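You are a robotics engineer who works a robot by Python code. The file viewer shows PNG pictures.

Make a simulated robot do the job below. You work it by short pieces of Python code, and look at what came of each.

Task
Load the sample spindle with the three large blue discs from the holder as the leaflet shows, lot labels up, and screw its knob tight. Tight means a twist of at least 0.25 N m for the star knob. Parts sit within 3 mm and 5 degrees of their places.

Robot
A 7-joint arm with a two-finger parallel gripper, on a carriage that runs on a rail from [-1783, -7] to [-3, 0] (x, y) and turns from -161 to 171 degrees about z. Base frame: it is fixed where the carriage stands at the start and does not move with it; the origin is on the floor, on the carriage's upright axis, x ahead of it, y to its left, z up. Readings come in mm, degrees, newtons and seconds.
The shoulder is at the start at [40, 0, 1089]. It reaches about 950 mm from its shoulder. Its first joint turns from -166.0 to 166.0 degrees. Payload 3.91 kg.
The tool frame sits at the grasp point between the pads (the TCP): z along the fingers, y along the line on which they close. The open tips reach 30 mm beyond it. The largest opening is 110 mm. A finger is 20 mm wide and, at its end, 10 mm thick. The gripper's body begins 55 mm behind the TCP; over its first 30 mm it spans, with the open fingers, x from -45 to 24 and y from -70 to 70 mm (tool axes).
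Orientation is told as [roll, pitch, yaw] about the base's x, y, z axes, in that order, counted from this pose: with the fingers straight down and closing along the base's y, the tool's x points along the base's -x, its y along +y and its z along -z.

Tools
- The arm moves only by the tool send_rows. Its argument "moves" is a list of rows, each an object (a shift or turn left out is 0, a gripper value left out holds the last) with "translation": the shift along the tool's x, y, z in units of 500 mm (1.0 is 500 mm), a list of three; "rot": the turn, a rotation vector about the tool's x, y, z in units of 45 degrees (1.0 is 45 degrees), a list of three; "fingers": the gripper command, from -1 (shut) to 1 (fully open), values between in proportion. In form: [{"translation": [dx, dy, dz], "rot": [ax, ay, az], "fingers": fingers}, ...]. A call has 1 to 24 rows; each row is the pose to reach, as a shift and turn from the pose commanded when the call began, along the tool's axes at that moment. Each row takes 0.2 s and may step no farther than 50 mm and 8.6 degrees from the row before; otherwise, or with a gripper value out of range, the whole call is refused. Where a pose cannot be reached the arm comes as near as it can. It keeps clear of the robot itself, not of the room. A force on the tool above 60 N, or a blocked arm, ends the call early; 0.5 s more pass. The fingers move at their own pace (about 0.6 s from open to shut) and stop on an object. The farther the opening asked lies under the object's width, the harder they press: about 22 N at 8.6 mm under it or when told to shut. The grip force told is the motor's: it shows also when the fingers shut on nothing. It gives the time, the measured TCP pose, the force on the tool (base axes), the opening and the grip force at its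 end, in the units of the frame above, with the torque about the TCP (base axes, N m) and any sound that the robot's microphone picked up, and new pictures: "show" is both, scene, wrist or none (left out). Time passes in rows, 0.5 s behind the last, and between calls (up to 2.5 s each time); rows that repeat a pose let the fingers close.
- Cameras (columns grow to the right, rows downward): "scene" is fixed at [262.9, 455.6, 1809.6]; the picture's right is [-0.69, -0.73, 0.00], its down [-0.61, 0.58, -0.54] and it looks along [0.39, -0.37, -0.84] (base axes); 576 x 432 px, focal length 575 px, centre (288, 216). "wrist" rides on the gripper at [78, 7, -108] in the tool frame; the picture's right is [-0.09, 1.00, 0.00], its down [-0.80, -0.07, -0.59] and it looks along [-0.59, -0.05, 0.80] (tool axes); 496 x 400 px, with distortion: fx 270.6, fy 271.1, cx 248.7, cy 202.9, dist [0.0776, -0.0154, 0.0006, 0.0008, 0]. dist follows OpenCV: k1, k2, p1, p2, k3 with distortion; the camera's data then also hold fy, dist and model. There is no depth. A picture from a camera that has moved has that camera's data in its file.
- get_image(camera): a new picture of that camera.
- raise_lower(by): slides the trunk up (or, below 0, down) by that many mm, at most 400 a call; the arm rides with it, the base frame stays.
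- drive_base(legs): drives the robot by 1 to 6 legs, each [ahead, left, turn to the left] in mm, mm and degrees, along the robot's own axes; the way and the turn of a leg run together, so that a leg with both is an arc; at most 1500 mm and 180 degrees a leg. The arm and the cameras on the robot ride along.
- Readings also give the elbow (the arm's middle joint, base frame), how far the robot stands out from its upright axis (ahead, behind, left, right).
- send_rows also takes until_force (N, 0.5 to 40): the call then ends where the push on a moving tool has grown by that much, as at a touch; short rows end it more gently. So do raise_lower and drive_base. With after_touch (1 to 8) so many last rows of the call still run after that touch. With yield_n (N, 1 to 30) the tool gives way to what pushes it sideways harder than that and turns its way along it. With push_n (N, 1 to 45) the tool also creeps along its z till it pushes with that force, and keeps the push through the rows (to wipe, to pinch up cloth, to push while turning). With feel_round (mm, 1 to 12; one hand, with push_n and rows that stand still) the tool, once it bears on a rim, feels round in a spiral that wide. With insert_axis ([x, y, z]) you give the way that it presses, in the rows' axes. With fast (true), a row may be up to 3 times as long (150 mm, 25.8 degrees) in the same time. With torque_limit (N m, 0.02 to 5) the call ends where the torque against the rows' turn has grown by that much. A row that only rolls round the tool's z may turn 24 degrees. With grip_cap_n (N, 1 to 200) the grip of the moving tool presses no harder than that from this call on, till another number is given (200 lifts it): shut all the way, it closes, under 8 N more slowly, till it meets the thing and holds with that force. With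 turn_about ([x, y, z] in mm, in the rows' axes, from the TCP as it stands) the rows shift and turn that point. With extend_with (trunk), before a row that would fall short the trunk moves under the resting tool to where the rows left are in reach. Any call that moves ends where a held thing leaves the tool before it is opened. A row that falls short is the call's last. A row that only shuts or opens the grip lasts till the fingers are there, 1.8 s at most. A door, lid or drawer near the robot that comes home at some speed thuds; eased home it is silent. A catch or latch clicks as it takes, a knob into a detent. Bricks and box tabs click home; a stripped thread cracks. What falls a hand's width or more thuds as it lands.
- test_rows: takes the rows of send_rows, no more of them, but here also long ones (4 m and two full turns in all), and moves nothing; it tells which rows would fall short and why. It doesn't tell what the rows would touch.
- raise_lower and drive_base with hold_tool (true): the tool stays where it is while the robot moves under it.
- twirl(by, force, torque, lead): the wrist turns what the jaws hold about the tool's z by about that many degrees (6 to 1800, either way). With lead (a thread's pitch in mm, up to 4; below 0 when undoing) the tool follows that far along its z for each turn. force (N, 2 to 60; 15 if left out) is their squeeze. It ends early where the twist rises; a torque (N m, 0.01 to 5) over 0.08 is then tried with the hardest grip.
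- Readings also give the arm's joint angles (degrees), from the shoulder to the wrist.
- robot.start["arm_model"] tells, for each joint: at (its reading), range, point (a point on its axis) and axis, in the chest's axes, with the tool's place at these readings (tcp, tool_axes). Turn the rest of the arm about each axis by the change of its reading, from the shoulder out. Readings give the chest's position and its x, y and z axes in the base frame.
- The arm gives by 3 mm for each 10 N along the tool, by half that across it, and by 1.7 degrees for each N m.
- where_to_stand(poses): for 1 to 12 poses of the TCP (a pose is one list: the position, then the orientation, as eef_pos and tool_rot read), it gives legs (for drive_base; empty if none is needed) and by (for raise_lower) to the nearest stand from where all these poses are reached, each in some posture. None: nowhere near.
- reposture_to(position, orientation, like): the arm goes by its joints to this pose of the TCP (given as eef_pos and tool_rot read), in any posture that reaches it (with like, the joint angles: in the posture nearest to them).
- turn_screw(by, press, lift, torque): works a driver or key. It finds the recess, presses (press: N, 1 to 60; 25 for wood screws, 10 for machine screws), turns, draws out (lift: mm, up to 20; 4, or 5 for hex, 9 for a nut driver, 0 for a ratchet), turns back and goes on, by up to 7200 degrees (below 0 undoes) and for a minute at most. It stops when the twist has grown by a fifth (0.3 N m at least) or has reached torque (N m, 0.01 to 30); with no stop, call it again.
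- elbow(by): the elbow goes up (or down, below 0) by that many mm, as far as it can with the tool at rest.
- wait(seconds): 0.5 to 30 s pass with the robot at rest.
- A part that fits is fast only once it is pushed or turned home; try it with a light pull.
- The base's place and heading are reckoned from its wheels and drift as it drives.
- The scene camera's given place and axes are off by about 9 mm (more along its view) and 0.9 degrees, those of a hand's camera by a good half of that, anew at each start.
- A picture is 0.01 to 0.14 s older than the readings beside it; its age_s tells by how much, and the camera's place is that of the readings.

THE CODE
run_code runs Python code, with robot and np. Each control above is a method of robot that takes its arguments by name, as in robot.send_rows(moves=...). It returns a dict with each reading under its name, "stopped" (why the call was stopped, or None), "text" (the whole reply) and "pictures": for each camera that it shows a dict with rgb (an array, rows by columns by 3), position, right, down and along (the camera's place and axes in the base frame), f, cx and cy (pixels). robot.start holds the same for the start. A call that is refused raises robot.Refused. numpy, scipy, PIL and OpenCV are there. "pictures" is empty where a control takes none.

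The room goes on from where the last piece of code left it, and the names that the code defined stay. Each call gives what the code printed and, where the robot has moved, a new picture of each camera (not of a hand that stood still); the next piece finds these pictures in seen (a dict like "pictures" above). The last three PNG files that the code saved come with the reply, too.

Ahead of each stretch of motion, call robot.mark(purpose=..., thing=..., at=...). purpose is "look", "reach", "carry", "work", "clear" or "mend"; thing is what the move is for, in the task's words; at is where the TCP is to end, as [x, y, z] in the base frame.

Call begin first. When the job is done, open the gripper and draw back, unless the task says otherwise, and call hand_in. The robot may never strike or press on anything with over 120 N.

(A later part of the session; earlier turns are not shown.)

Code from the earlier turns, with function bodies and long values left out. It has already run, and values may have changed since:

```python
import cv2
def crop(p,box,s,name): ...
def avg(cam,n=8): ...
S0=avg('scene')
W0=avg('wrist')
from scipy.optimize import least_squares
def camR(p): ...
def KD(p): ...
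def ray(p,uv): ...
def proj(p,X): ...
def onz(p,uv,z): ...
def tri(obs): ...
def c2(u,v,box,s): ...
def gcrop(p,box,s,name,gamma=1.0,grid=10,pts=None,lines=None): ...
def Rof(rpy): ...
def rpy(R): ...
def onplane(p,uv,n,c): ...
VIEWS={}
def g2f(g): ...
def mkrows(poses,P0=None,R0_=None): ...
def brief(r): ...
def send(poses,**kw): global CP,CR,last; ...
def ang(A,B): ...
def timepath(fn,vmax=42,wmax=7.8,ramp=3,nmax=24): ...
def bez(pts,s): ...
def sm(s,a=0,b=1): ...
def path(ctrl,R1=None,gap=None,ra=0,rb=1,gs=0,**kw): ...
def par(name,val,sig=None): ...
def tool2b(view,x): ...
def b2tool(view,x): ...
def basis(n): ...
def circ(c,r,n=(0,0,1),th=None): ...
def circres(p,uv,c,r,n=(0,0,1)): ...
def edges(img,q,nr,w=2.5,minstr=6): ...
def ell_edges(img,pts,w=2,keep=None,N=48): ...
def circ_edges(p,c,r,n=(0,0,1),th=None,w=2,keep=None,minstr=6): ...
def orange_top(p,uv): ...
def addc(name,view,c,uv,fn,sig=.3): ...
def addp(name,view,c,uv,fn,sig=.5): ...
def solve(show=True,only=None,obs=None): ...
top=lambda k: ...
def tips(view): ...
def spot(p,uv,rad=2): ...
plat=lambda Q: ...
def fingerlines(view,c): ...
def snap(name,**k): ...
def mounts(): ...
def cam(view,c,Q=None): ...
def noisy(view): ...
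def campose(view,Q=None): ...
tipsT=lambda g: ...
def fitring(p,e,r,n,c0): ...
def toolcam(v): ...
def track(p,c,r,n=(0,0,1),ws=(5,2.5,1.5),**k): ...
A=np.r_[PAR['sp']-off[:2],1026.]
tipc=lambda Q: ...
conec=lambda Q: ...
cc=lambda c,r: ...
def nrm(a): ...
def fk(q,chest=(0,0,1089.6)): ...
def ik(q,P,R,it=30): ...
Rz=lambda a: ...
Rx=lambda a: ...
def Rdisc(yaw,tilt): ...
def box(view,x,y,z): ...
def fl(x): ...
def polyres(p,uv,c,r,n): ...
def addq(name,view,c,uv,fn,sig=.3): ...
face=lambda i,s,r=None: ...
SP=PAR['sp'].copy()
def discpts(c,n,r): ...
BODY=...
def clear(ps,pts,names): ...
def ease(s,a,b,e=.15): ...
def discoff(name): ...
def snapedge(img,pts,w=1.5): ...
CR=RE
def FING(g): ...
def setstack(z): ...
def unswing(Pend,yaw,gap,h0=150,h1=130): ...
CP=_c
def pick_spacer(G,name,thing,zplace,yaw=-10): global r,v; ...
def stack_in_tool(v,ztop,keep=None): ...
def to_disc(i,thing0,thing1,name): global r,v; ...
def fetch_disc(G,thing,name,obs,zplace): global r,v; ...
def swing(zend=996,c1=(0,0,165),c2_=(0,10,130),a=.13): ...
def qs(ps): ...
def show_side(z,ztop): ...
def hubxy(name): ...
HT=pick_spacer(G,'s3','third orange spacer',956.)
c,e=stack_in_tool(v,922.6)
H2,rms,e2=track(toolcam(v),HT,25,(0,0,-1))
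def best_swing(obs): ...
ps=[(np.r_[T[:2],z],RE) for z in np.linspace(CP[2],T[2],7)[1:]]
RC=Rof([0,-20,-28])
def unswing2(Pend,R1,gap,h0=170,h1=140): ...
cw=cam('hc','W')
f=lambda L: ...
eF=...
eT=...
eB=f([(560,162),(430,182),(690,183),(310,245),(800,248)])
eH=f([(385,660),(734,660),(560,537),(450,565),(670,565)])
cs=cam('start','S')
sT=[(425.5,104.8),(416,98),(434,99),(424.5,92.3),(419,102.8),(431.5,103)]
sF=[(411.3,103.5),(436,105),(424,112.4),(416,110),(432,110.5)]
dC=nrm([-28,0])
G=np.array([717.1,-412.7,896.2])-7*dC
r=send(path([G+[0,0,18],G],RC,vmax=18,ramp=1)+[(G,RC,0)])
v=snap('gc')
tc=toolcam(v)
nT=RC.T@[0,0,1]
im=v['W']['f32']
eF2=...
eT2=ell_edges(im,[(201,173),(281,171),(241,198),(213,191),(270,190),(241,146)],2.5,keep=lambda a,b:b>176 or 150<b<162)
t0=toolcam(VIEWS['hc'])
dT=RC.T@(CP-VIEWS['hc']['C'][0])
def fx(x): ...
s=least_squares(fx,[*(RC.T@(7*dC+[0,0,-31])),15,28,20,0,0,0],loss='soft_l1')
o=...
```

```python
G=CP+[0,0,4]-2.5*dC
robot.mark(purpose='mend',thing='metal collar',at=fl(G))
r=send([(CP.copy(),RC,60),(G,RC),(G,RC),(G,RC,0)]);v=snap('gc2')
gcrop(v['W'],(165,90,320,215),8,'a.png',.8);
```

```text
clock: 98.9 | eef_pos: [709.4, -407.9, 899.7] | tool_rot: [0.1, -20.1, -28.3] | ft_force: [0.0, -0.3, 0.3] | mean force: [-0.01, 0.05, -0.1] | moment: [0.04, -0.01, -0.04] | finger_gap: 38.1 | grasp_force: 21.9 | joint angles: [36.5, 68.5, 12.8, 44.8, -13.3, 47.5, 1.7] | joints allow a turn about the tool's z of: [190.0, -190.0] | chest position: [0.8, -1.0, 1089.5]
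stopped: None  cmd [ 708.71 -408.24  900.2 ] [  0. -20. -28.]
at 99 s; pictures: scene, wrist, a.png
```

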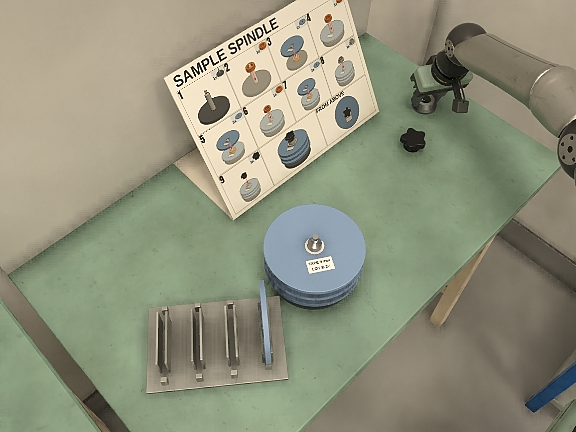

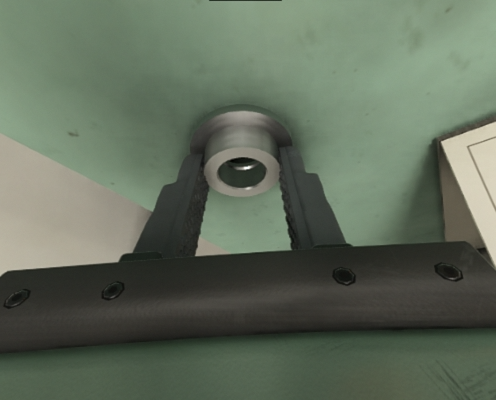

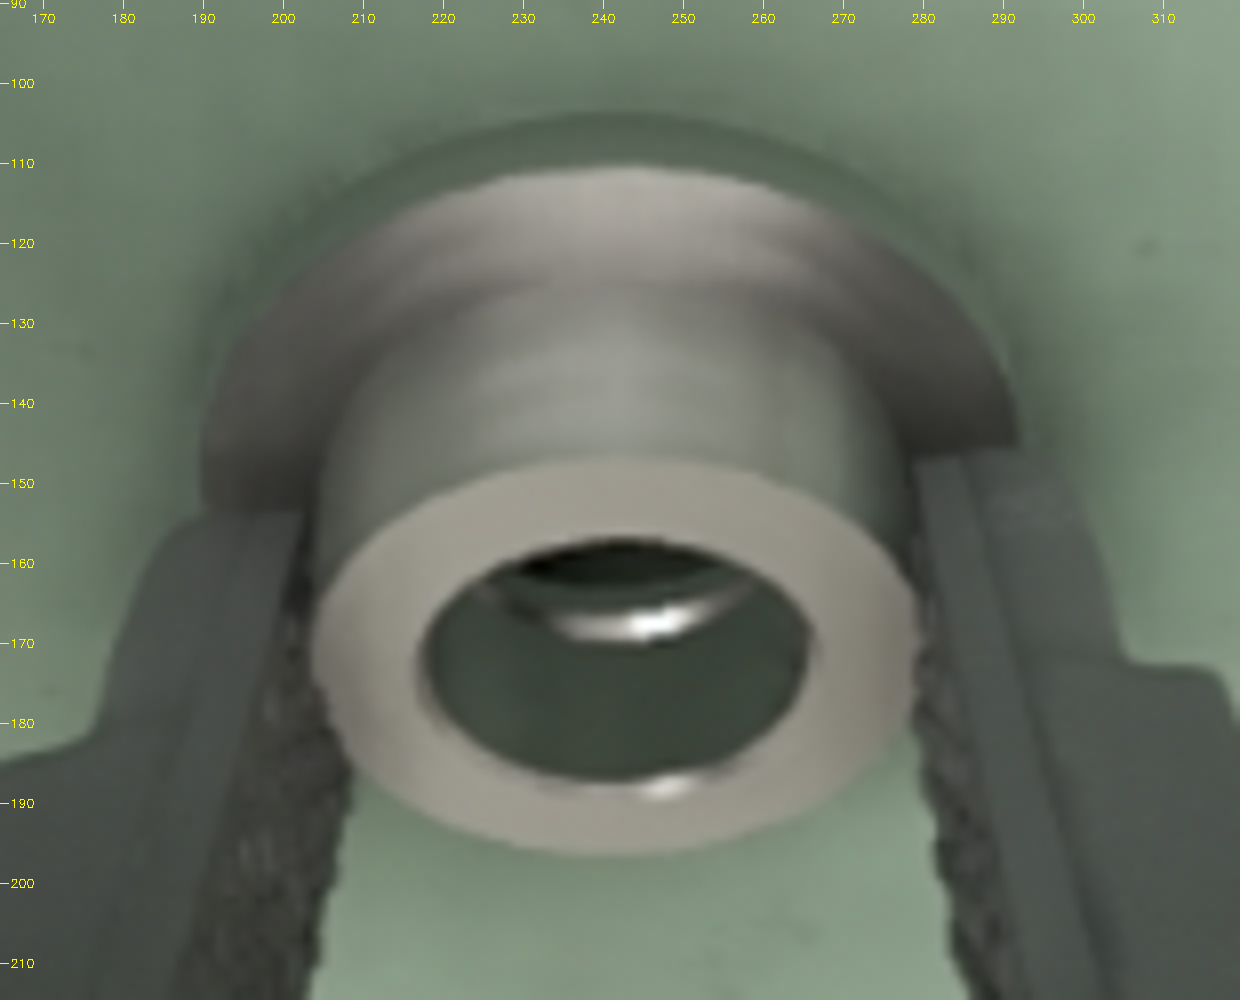

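```python
RF=27.35
HT,rms,e=track(toolcam(v),RC.T@(6*dC+[0,0,-35]),RF,nT,ws=(3,2,1.5),keep=lambda a,b:b<143);print(HT,RC@HT,rms)
R1=Rof([0,-20,0]);A=np.r_[SP+[.5,.2]-(R1@HT)[:2],1027.]
robot.mark(purpose='carry',thing='metal collar',at=fl([A[0],A[1],985]))
ps=path([CP+[-10,5,130],A+[20,-130,35],A],R1);print(len(ps),clear(ps,BODY,['leaf','stack']),clear(ps,discpts(HT,nT,28),['stack','shaft']))
assert robot.test_rows(moves=mkrows(ps))['text'].startswith('every')
r=send(ps);v=snap('ac')
H2,rms,e2=track(toolcam(v),HT,RF,nT,ws=(2,1.5),keep=lambda a,b:b<143);print(H2,rms)
c,e=stack_in_tool(v,945.5,keep=lambda a,b:b<150)
print('offset',CR@(c-H2))
gcrop(v['W'],(90,0,390,260),4.5,'a.png',1,pts=np.r_[e,e2]);
```

```text
[ 5.87 -0.04 33.62] [  5.26  -2.84 -33.6 ] 0.3096896682348307
16 {'leaf': 87.6, 'stack': 121.5, 'table': 89.6} {'stack': 44.4, 'shaft': 19.8, 'table': 12.5}
clock: 102.5 | eef_pos: [587.2, 66.4, 1026.6] | tool_rot: [0.0, -20.1, -0.2] | ft_force: [0.0, -0.1, -1.6] | moment: [-0.01, 0.0, -0.01] | finger_gap: 38.1 | grasp_force: 22.1 | joint angles: [8.5, 24.2, 20.1, 107.6, -21.7, 31.2, 25.6] | joints allow a turn about the tool's z of: [210.0, -230.0] | chest position: [0.9, -0.9, 1089.6]
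stopped: None  cmd [ 587.25   64.66 1027.  ] [ -0. -20.   0.]
[ 5.96 -0.06 33.29] 0.2643700908862788
disc top in tool [21.98 -0.54 78.52] expected [22.73 -0.24 78.46] rms 0.18031683025129502 18
offset [  0.41  -0.48 -47.98]
at 102 s; pictures: scene, wrist, a.png
```

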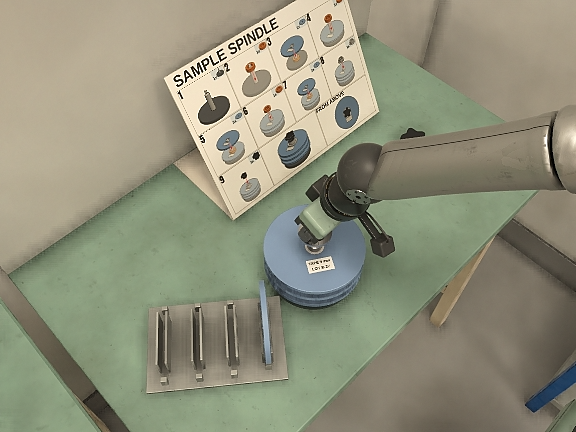

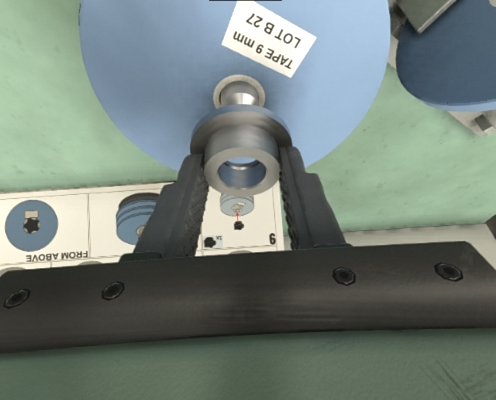

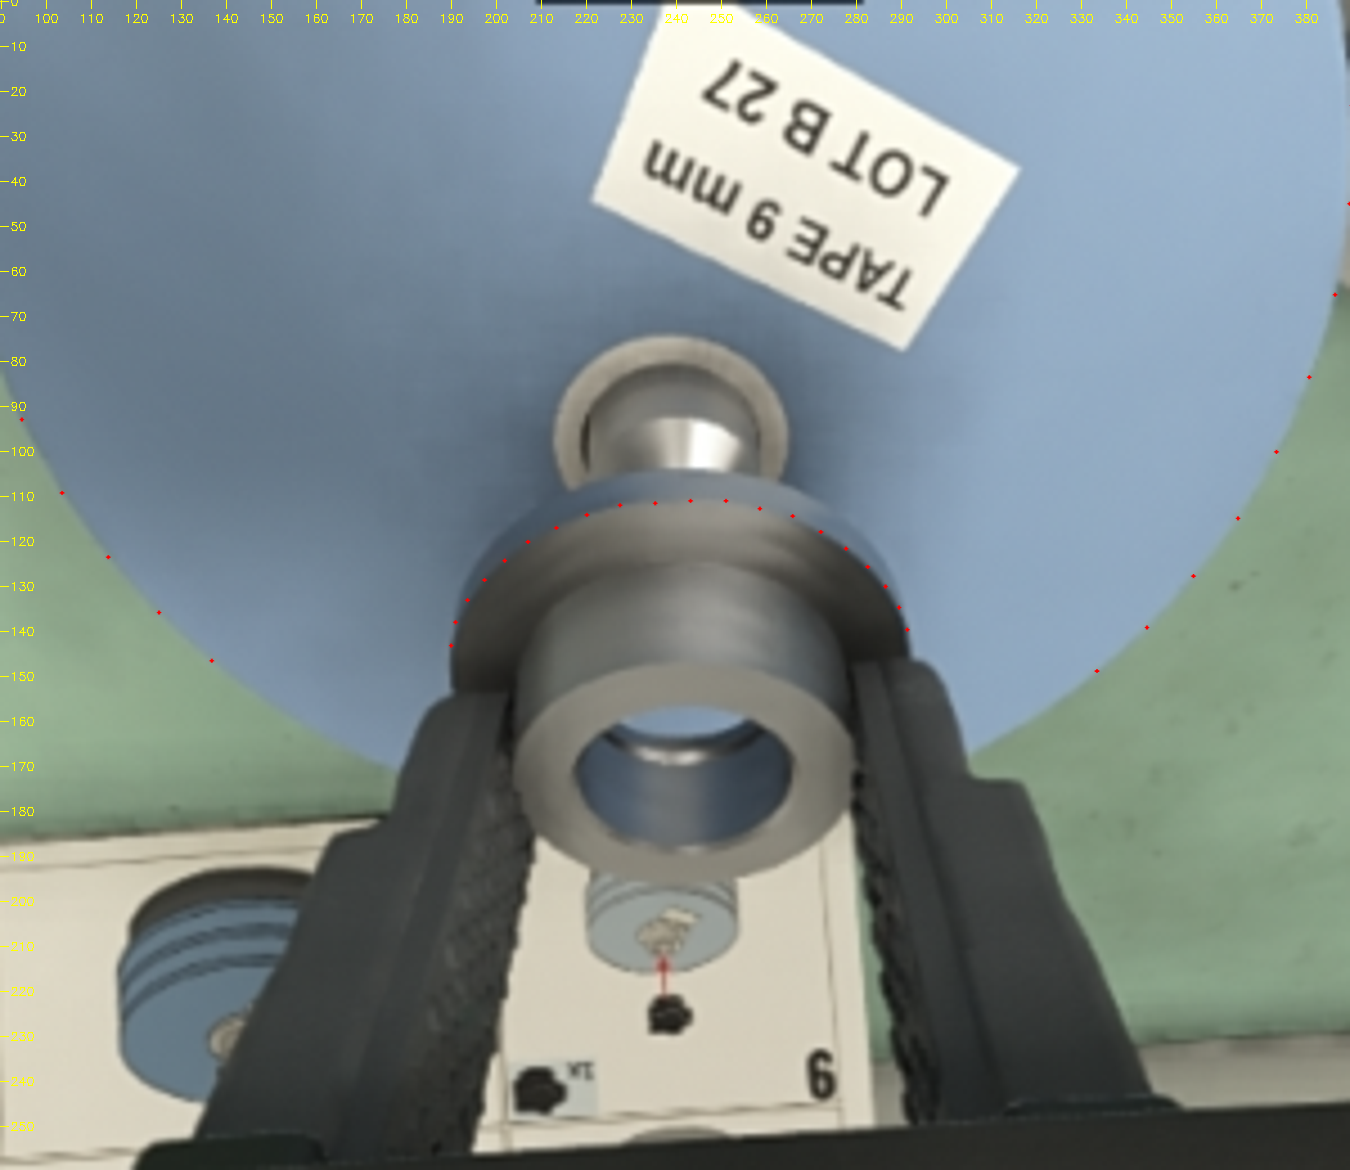

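```python
T=CP+[.5,-.1,0];T[2]=982.8
ps=[(np.r_[T[:2],z],CR) for z in np.linspace(CP[2],T[2],7)[1:]]
r=send(ps,until_force=7);v=snap('pc')
H2,rms,e2=track(toolcam(v),HT,RF,nT,ws=(2,1.5),keep=lambda a,b:b<143);print(H2,rms)
c,e=stack_in_tool(v,945.5,keep=lambda a,b:b<175);print('offset',CR@(c-H2))
gcrop(v['W'],(165,70,320,215),8,'a.png',.8)
gcrop(VIEWS['gs3']['W'],(0,30,150,215),6,'b.png',.5)
gcrop(VIEWS['hs3']['W'],(0,40,150,175),8,'c.png',.5);
```

```text
clock: 105.0 | eef_pos: [586.4, 63.7, 987.1] | tool_rot: [0.3, -20.1, -0.3] | ft_force: [-2.4, 1.2, 0.5] | moment: [0.05, -0.02, -0.01] | finger_gap: 38.1 | grasp_force: 21.7 | joint angles: [6.0, 27.6, 17.0, 109.6, -24.4, 25.7, 28.4] | joints allow a turn about the tool's z of: [220.0, -230.0] | chest position: [0.6, -0.9, 1089.5] | stopped in row 6: the force on the tool changed by as much as was asked; the commanded pose now lies on the row's line, as far along as the tool got
stopped: stopped in row 6: the force on the tool changed by as much as was asked; the commanded pose now lies on the row's line, as far along as the tool got  cmd [586.4  63.7 987.1] [  0.3 -20.1  -0.3]
[ 5.71 -0.01 34.06] 0.14887118858984968
disc top in tool [ 7.33 -0.03 41.02] expected [ 8.35  0.54 41.24] rms 0.38338696449604454 18
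offset [ 0.87  0.01 -7.1 ]
at 105 s; pictures: scene, wrist, a.png, b.png, c.png
```

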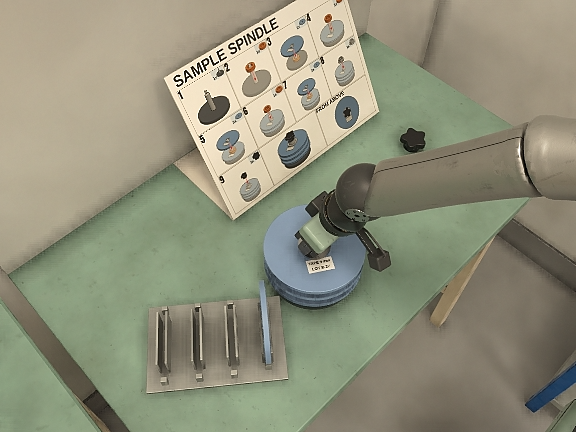

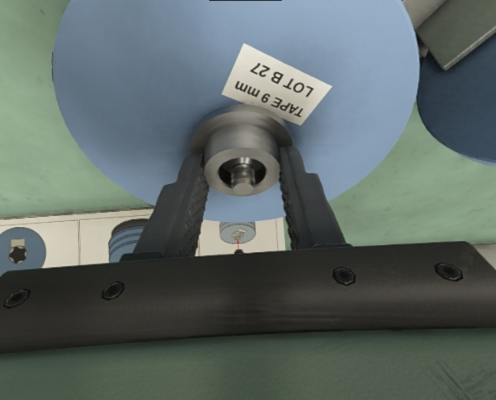

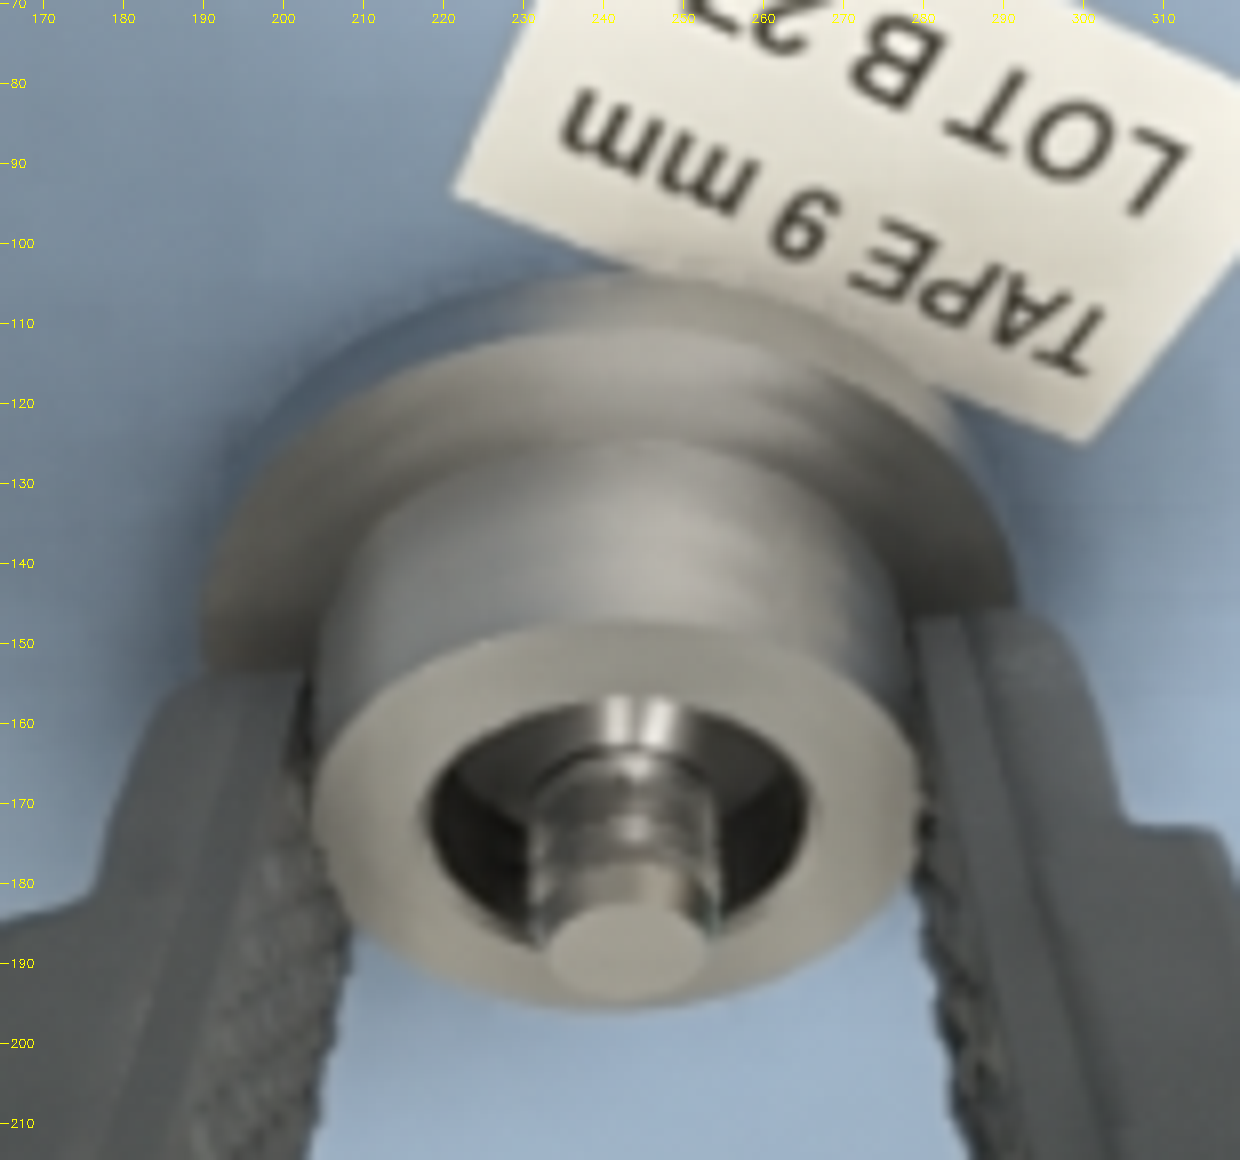

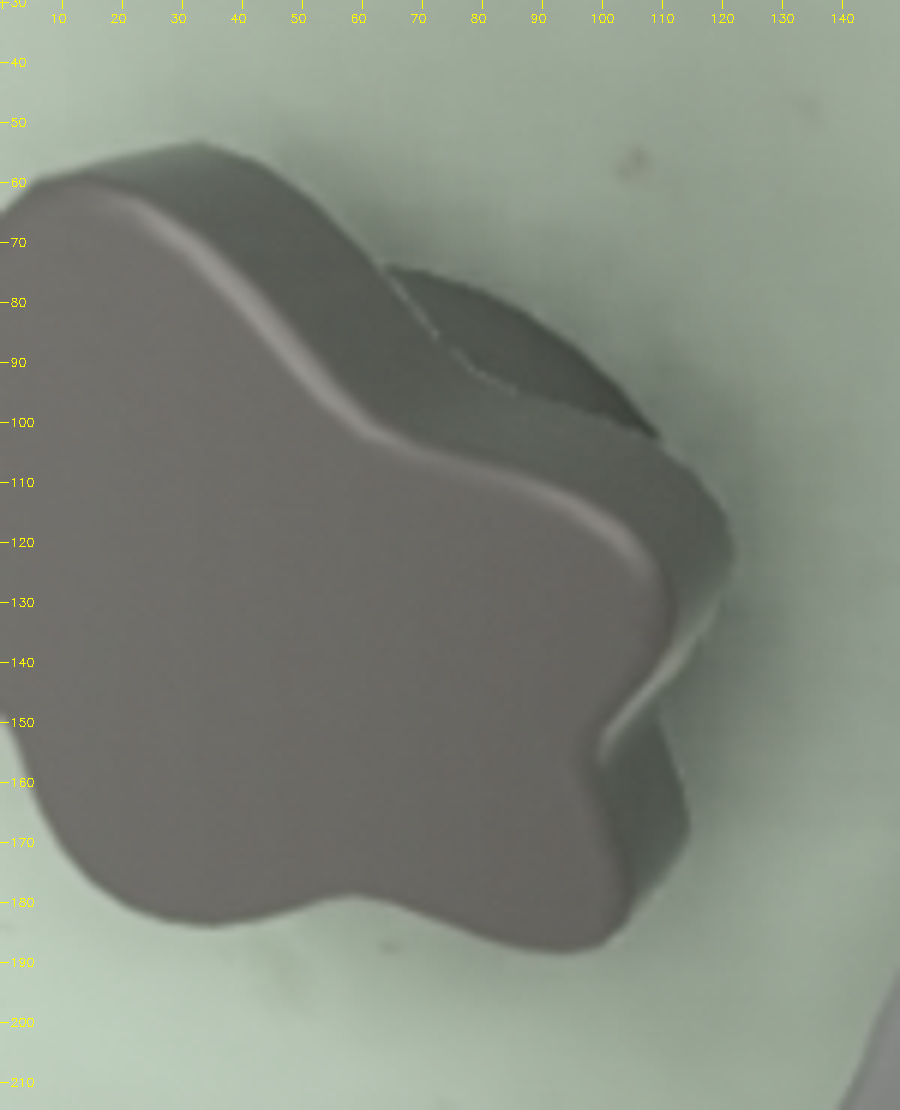

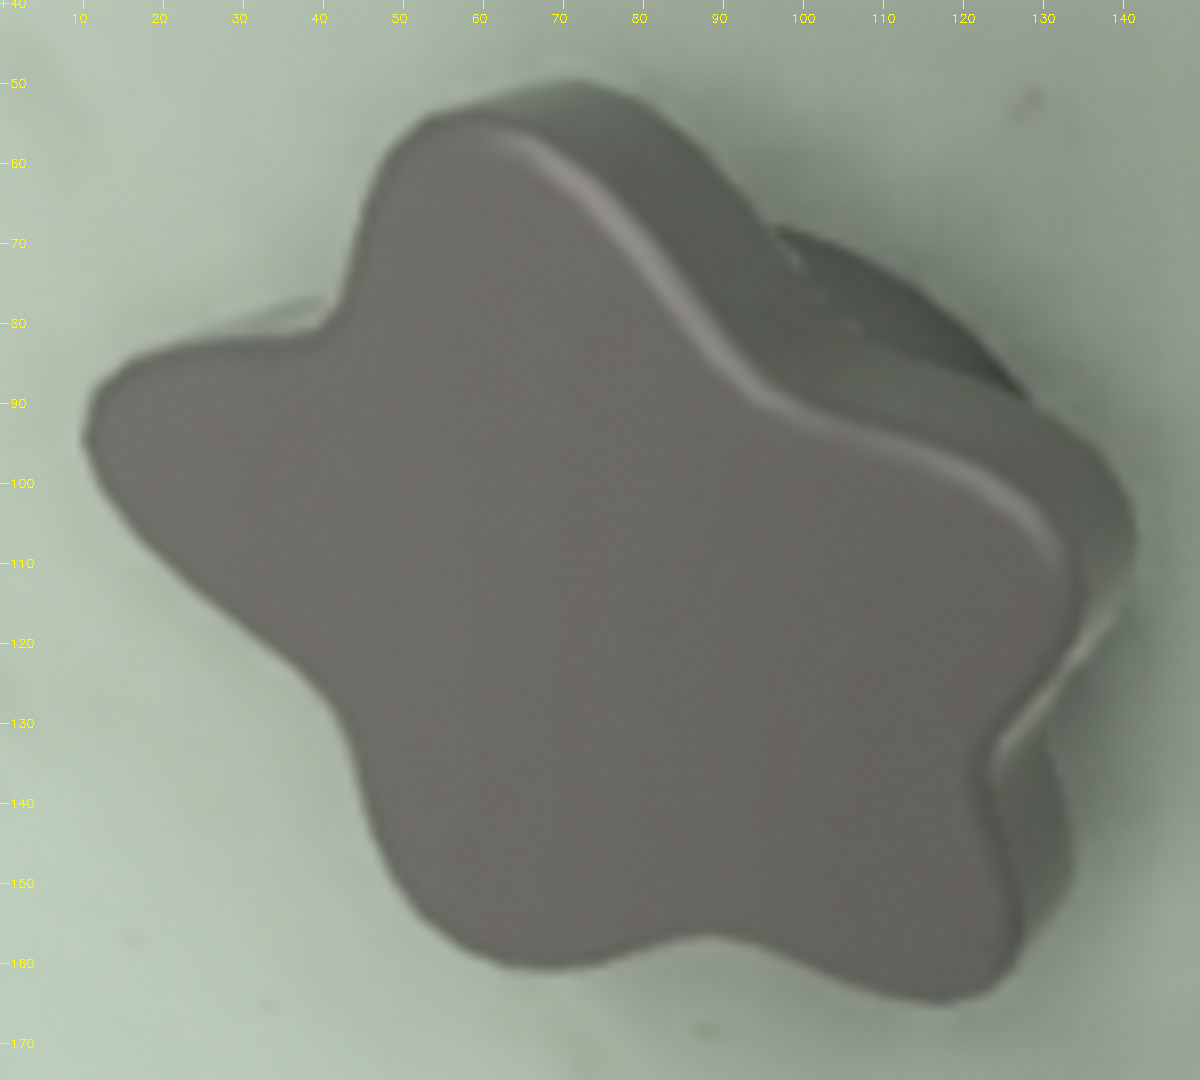

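```python
fa=lambda L:np.array([c2(*p,(0,40),8) for p in L]);fb=lambda L:np.array([c2(*p,(0,30),6) for p in L])
ka=snapedge(VIEWS['hs3']['W']['f32'],fa([(460,108),(425,118),(385,160),(360,220),(345,290),(322,325),(240,336),(170,343),(125,360),(92,390),(82,435),(100,485),(150,545),(220,605),(290,662),(335,715),(355,790),(380,860),(420,920),(480,960),(550,971),(630,955),(710,936),(780,953),(860,990),(940,1006),(990,993),(1020,955)]),2)
kb=snapedge(VIEWS['gs3']['W']['f32'],fb([(25,765),(55,835),(110,892),(200,927),(290,910),(355,894),(430,915),(510,947),(570,954),(615,935)]),2)
def star(x,z=None,th=None):
    t=np.radians(np.arange(0,361,3) if th is None else th);ph=5*(t-np.radians(x[3]));rr=x[4]+x[5]*np.cos(ph)+x[6]*np.cos(2*ph)
    return np.c_[x[0]+rr*np.cos(t),x[1]+rr*np.sin(t),np.full(len(t),x[2] if z is None else z)]
def starres(p,e,x):
    X=onz(p,e,x[2])[:,:2]-x[:2];ph=5*(np.arctan2(X[:,1],X[:,0])-np.radians(x[3]));return np.linalg.norm(X,axis=1)-(x[4]+x[5]*np.cos(ph)+x[6]*np.cos(2*ph))
def darkedge(p,box,thr,keep):
    g=p['f32'][box[1]:box[3],box[0]:box[2],1];G_=cv2.resize(g,None,fx=8,fy=8,interpolation=cv2.INTER_LINEAR)
    c=max(cv2.findContours((G_<thr).astype(np.uint8),cv2.RETR_EXTERNAL,cv2.CHAIN_APPROX_NONE)[0],key=len).reshape(-1,2)[::12]
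    e=(c+.5)/8-.5+box[:2];return np.array([q for q in e if keep(*q)])
ks=darkedge(S0,(396,122,432,156),92,lambda a,b:b<137);kw=darkedge(W0,(150,205,186,238),110,lambda a,b:b>222)
ca,cb,cs,cw0=cam('hs3','W'),cam('gs3','W'),cam('start','S'),cam('start','W')
best=None
for ph in range(0,72,12):
    s=least_squares(lambda x:np.r_[starres(ca,ka,x)/.3,starres(cb,kb,x)/.5,starres(cs,ks,x)/1.2,starres(cw0,kw,x)/1.2],[660.7,-302,883,ph,22,3,0],loss='soft_l1')
    if s.x[5]>0 and (best is None or s.cost<best.cost):best=s
KN=best.x;print(KN,best.cost,np.sqrt(np.diag(np.linalg.inv(best.jac.T@best.jac))))
print('hub r',np.linalg.norm(onz(ca,fa([(780,226),(900,278),(1025,395)]),857.8)[:,:2]-KN[:2],axis=1),np.linalg.norm(onz(cb,fb([(390,264),(530,315),(655,430)]),857.8)[:,:2]-KN[:2],axis=1))
gcrop(VIEWS['hs3']['W'],(0,40,150,175),8,'c.png',.5,pts=ka,lines=[proj(ca,star(KN)),proj(ca,star(KN,KN[2]-11))])
gcrop(v['S'],(396,122,432,156),20,'a.png',.6,lines=[proj(cs,star(KN))]);
```

```text
[ 660.38 -301.5   881.64   40.     24.29    3.98    0.03] 62.49460618379932 [0.56 0.64 1.18 0.29 0.24 0.1  0.09]
hub r [19.26 19.6  19.81] [20.8  20.77 20.09]
at 105 s; pictures: c.png, a.png
```

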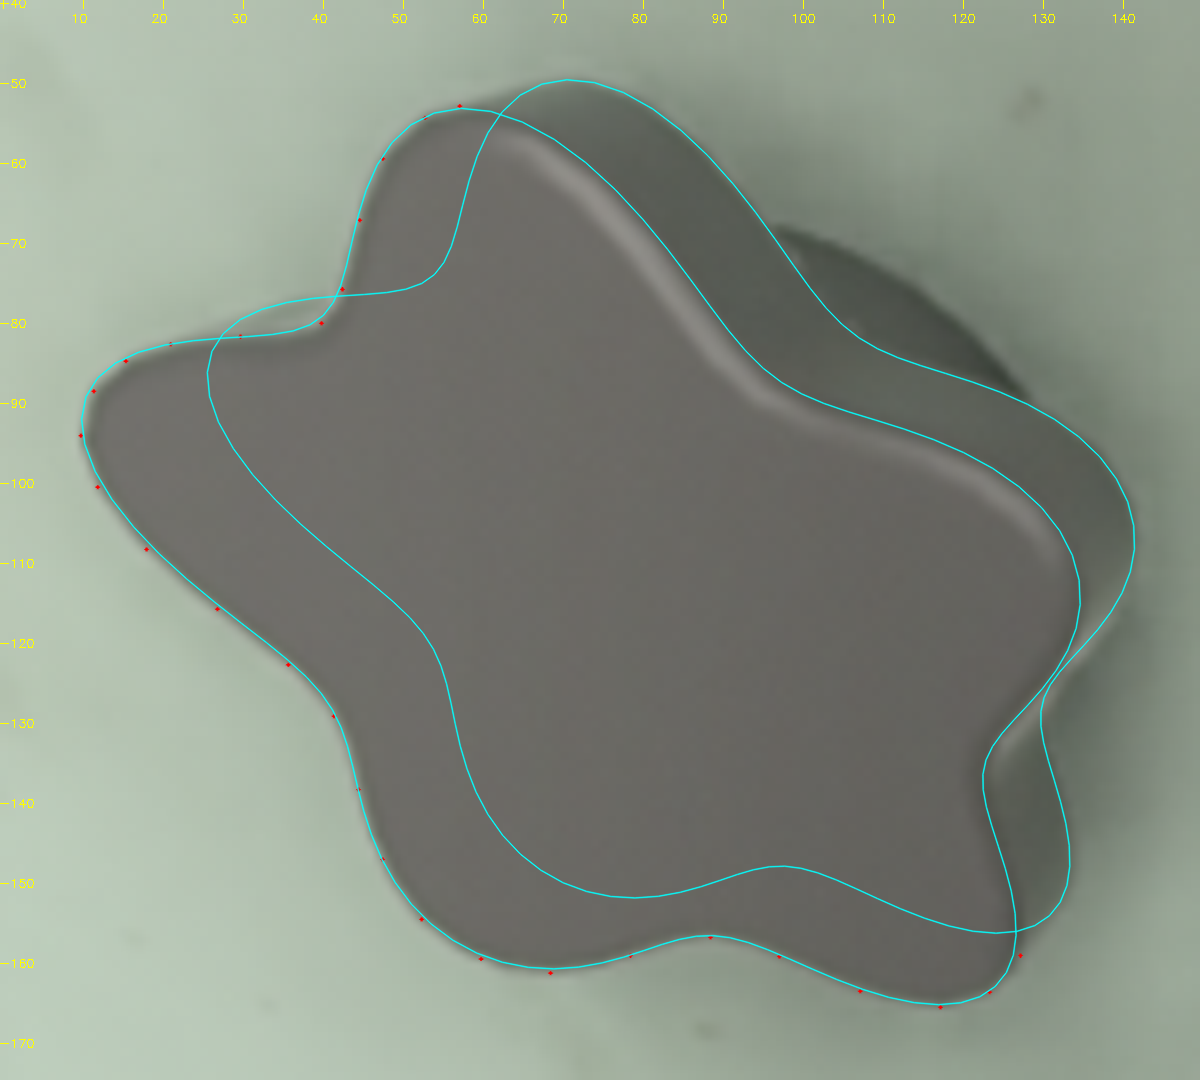

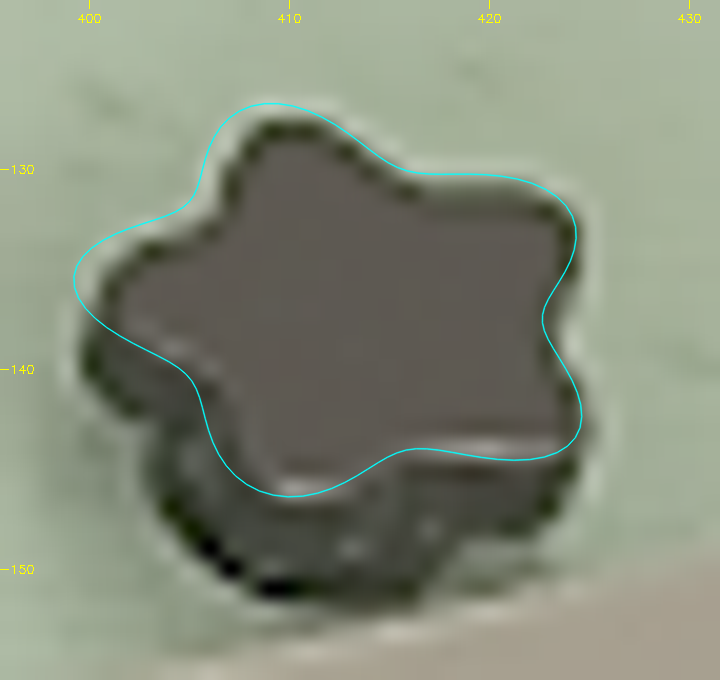

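```python
CP=np.r_[T[:2],986.5];CR=Rof([0,-20,0])
up=CP+[0,0,40]
robot.mark(purpose='clear',thing='metal collar',at=fl(up))
r=send([(CP.copy(),CR,56)]+path([up],vmax=25,ramp=1));v=snap('uc')
tc=toolcam(v)
c,e=stack_in_tool(v,945.5,keep=lambda a,b:b<150)
H2,rms,e2=track(tc,c+4.8*nT,RF,nT,ws=(3,2,1.5),keep=lambda a,b:b<115);print(H2,rms,'offset',CR@(c-H2))
gcrop(v['W'],(165,40,320,185),8,'a.png',.8,pts=e2,lines=[proj(tc,circ(c,RF,nT))]);
```

```text
clock: 106.4 | eef_pos: [587.8, 65.0, 1025.6] | tool_rot: [0.3, -20.1, -0.3] | ft_force: [0.1, -0.3, 0.7] | moment: [0.02, 0.04, 0.0] | finger_gap: 56.3 | grasp_force: 0.1 | joint angles: [8.3, 24.3, 19.7, 107.6, -21.2, 31.0, 25.1] | joints allow a turn about the tool's z of: [210.0, -230.0] | chest position: [0.7, -1.0, 1089.5]
stopped: None  cmd [ 587.75   64.56 1026.5 ] [  0. -20.   0.]
disc top in tool [21.79 -0.2  77.38] expected [23.03 -0.14 77.82] rms 0.20566801669352844 18
[20.32  0.04 69.67] 0.12373244385822635 offset [ 1.26 -0.23 -7.74]
at 106 s; pictures: scene, wrist, a.png
```

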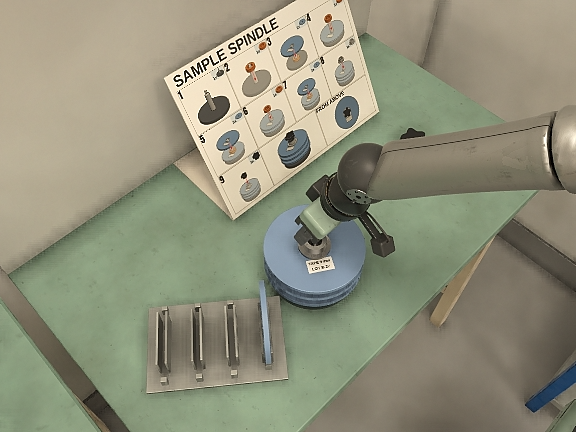

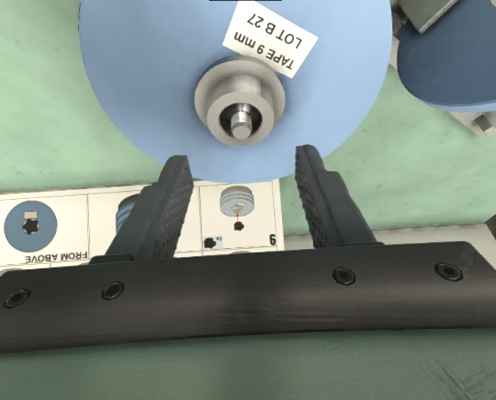

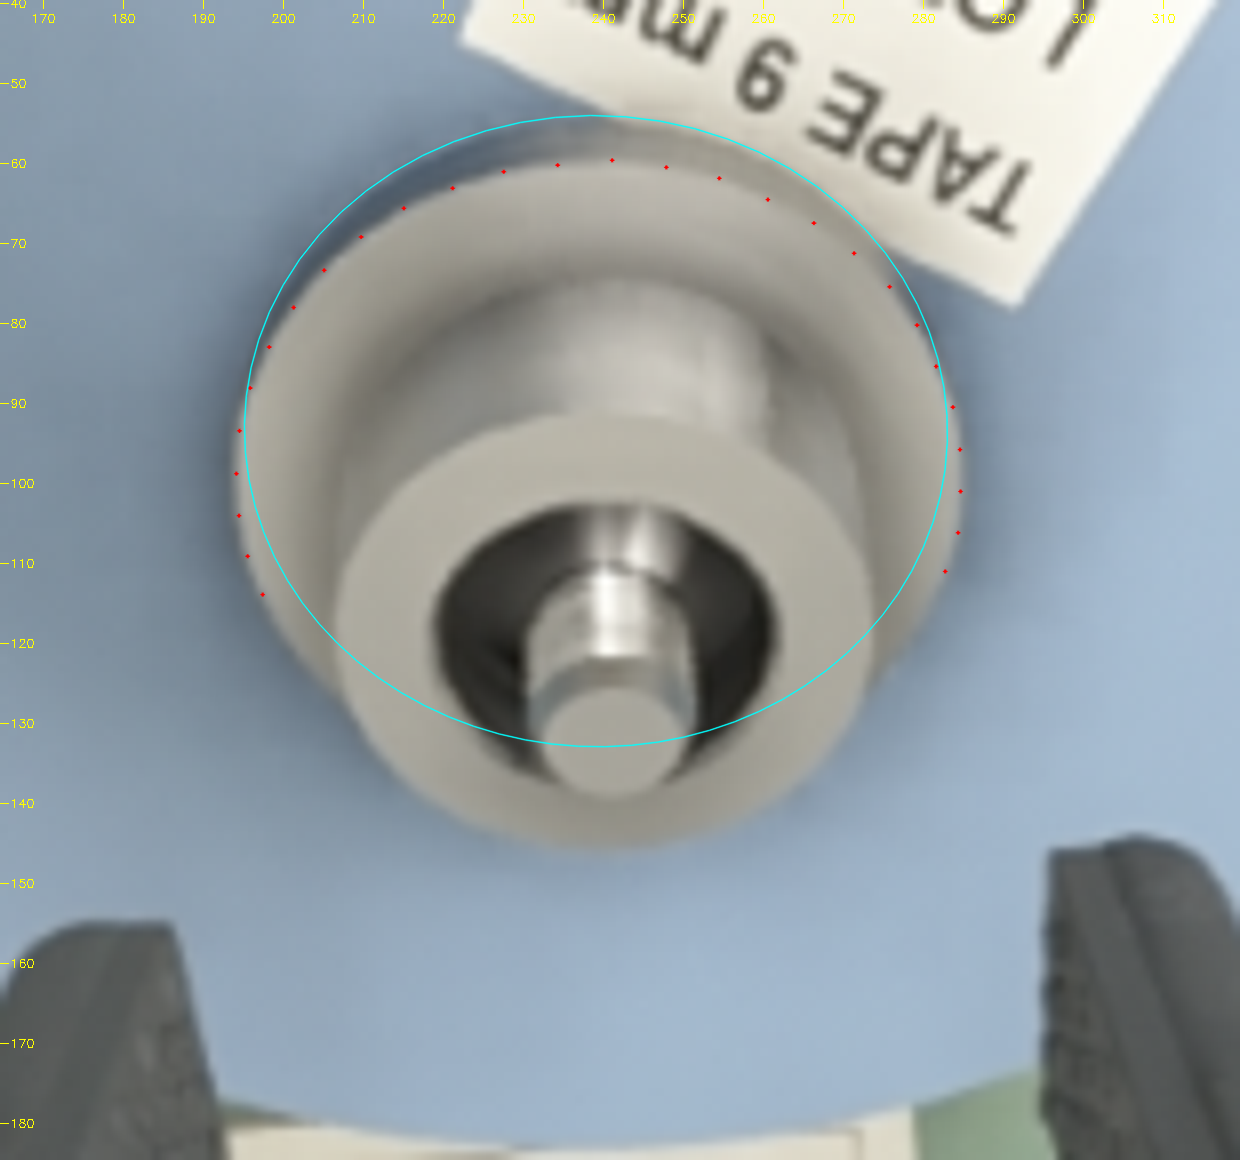

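```python
RK=Rof([0,0,76]);HK=np.array([660,-300.7,928.])
ps=path([CP+[10,-120,25],HK+[-5,25,85],HK],RK,gap=76,ra=0,rb=1,ramp=2,wmax=8.2);print(len(ps),clear(ps,BODY,['leaf']),clear(ps,FING(76),['leaf','shaft','stack']))
assert robot.test_rows(moves=mkrows(ps))['text'].startswith('every')
robot.mark(purpose='reach',thing='star knob',at=[660,-300.7,899.])
r=send(ps);v=snap('hk');cw=cam('hk','W')
gcrop(v['W'],(165,80,320,215),8,'a.png',.5,lines=[proj(cw,star(KN))]);
```

```text
14 {'leaf': 105.9, 'table': 125.5} {'leaf': 73.5, 'shaft': 25.2, 'stack': 46.6, 'table': 40.5}
clock: 109.6 | eef_pos: [660.1, -300.8, 927.5] | tool_rot: [0.1, 0.1, 76.0] | ft_force: [0.4, -0.2, -0.9] | moment: [0.01, 0.0, 0.01] | finger_gap: 76.2 | grasp_force: 0.0 | joint angles: [40.7, 63.6, 34.3, 55.3, -32.8, 69.3, -86.9] | joints allow a turn about the tool's z of: [290.0, -90.0] | chest position: [0.7, -1.1, 1089.9]
stopped: None  cmd [ 660.  -300.7  928. ] [ 0.  0. 76.]
at 110 s; pictures: scene, wrist, a.png
```

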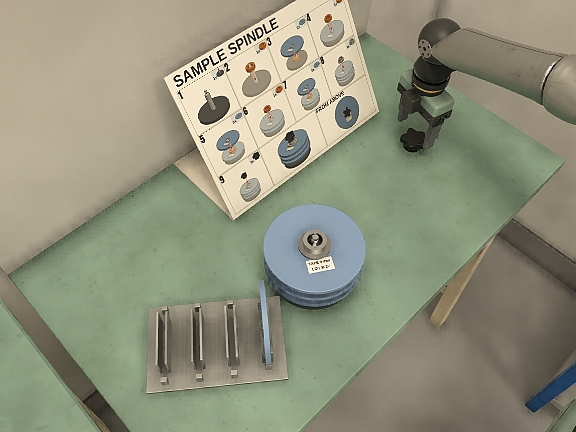

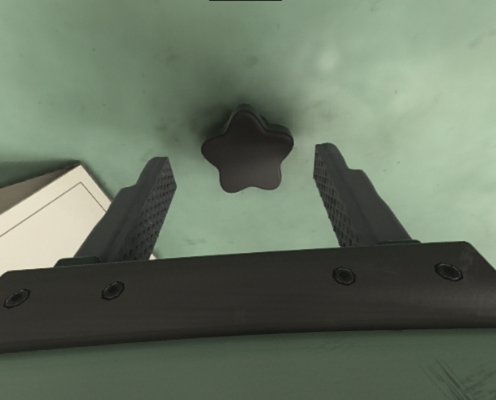

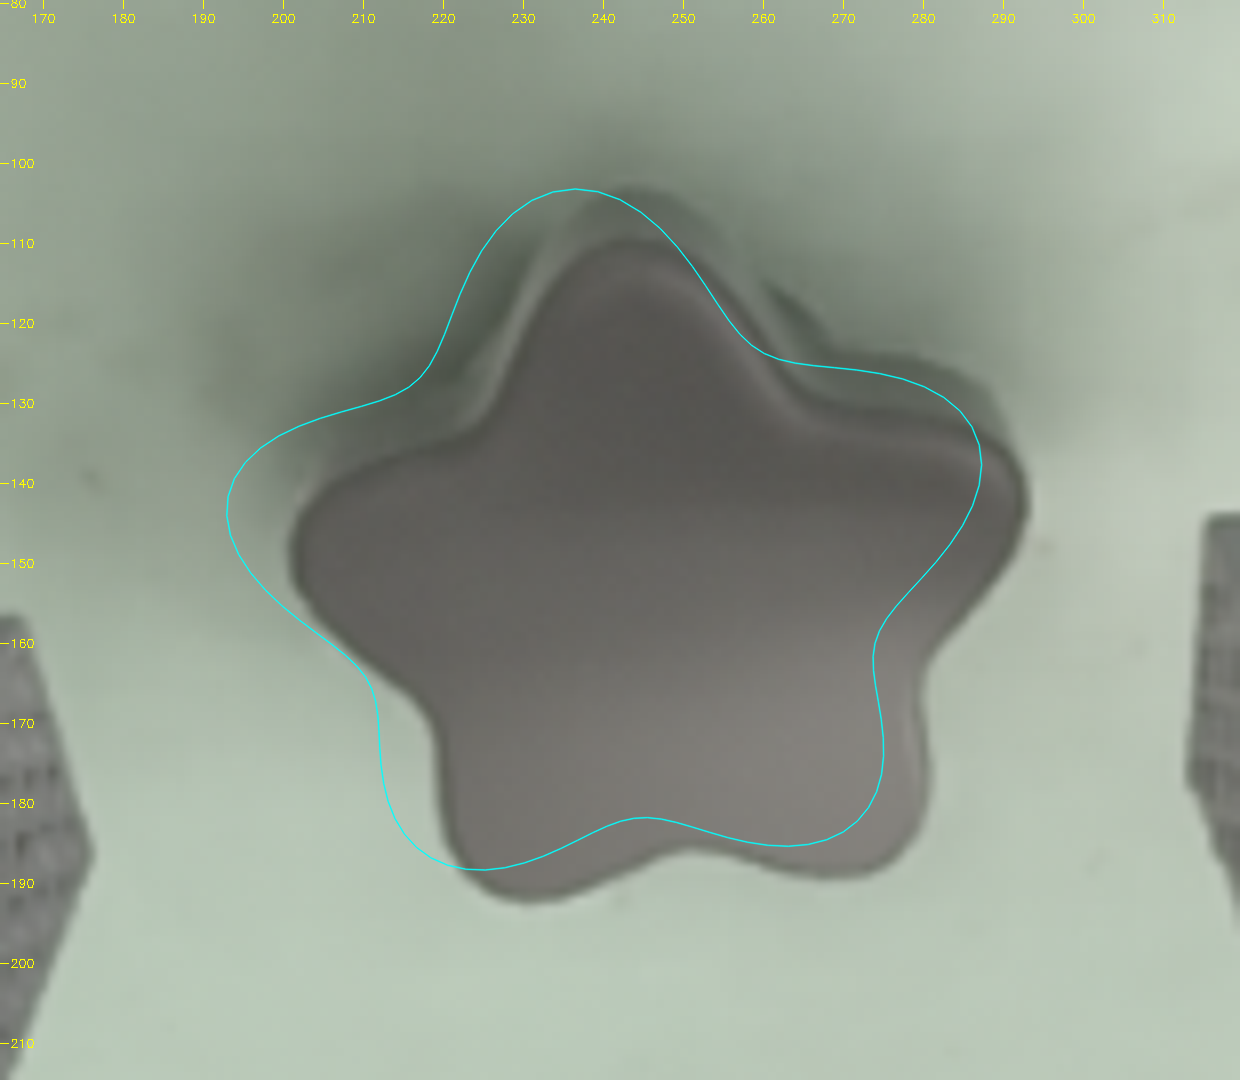

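```python
fk_=lambda L:np.array([c2(*p,(165,80),8) for p in L])
kk=snapedge(v['W']['f32'],fk_([(305,505),(288,550),(305,600),(350,650),(410,695),(435,740),(440,800),(455,860),(490,895),(535,904),(600,885),(650,860),(695,849),(760,865),(830,880),(890,868),(922,825),(930,760),(925,690),(940,640),(990,585),(1022,535),(1030,495),(1015,455)]),2)
kt=fk_([(635,238),(580,255),(700,262),(815,405),(880,410),(940,418),(400,450)])
def fx(x):
    a=x[:7].copy();a[:2]+=x[7:9]
    return np.r_[starres(cw,kk,x[:7])/.3,starres(cw,kt,x[:7])/.6,starres(ca,ka,a)/.3,x[7:9]/1.0]
s=least_squares(fx,[657,-298,885,40,23.5,3.9,0,0,0],loss='soft_l1');print(s.x,np.sqrt(np.diag(np.linalg.inv(s.jac.T@s.jac))),np.sqrt(np.mean(s.fun**2)))
KN=s.x[:7];print(campose('hk')[0],CP)
gcrop(v['W'],(165,80,320,215),8,'a.png',.5,pts=kk,lines=[proj(cw,star(KN)),proj(cw,star(KN,KN[2]-10.5))]);
```

```text
[ 656.93 -299.42  886.27   40.24   23.53    3.86    0.03    1.52    0.39] [0.19 0.52 1.08 0.21 0.2  0.07 0.07 0.34 1.1 ] 0.5152585836679769
[ 659.48 -301.34  928.6 ] [ 660.  -300.7  928. ]
at 110 s; pictures: a.png
```

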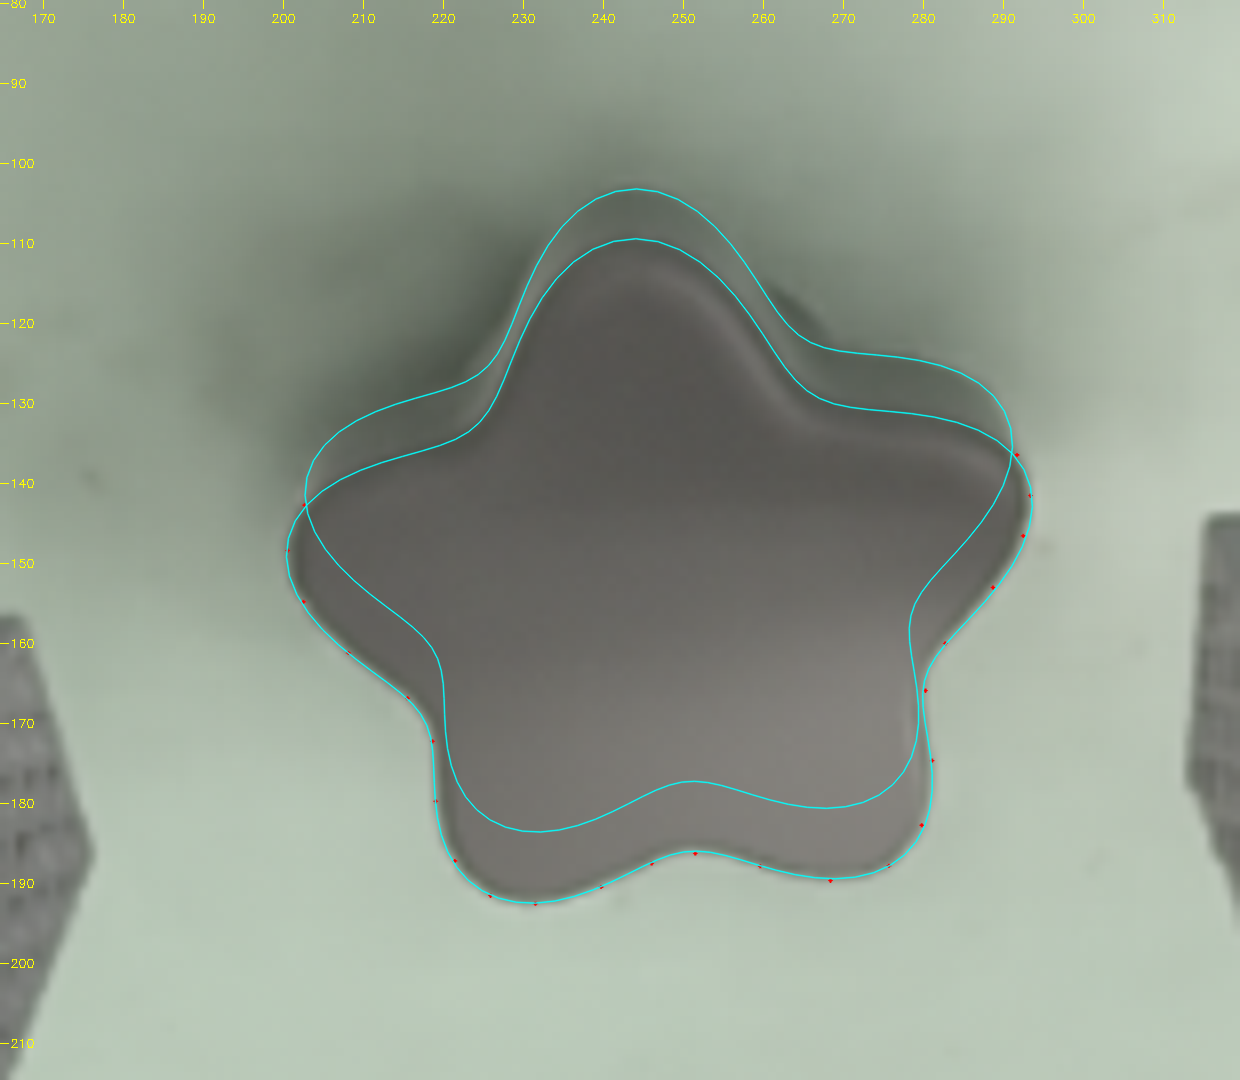

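```python
G=np.array([657.3,-299.2,898.5]);RK=Rof([0,0,76.2])
r=send(path([G+[0,0,16],G],RK,vmax=18,ramp=1)+[(G,RK,0)]);v=snap('gk')
def knobfit(v,x0,free_r=False,keep=None):
    tc=toolcam(v);x=np.array(x0,float)
    for w in(3.5,2,1.5):
        th=np.arange(0,360,5.);q=proj(tc,star(x,th=th));t=proj(tc,star(x,th=th+.1))-q;t/=np.linalg.norm(t,axis=1)[:,None];n=np.c_[t[:,1],-t[:,0]]
        n*=np.sign(((q-q.mean(0))*n).sum(1))[:,None]
        dn=proj(tc,star(x,z=x[2]+3,th=th))-q
        m=((dn*n).sum(1)<-.3)
        e=edges(tc['f32'],q[m],n[m],w,8)
        s=least_squares(lambda y:starres(tc,e,np.r_[y,x[4:]]),x[:4],loss='soft_l1',f_scale=.2);x[:4]=s.x
    print('knob in tool',x,'rms',np.sqrt(np.mean(s.fun**2)),len(e))
    gcrop(v['W'],(165,95,320,240),7,'a.png',.5,pts=e,lines=[proj(tc,star(x))])
    return x
KT=knobfit(v,[0,0,12.5,0,23.53,3.86,0])
```

```text
clock: 111.5 | eef_pos: [656.2, -299.8, 898.7] | tool_rot: [0.2, 0.2, 76.4] | ft_force: [0.0, -0.1, 0.1] | moment: [0.0, 0.01, 0.03] | finger_gap: 52.4 | grasp_force: 21.8 | joint angles: [40.8, 65.1, 33.5, 57.1, -33.3, 66.0, -86.6] | joints allow a turn about the tool's z of: [290.0, -90.0] | chest position: [0.8, -1.0, 1089.9]
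stopped: None  cmd [ 657.3 -299.2  898.5] [ 0.   0.  76.2]
knob in tool [-0.64 -0.21 13.76 -0.03 23.53  3.86  0.  ] rms 0.15348996381280747 40
at 112 s; pictures: scene, wrist, a.png
```

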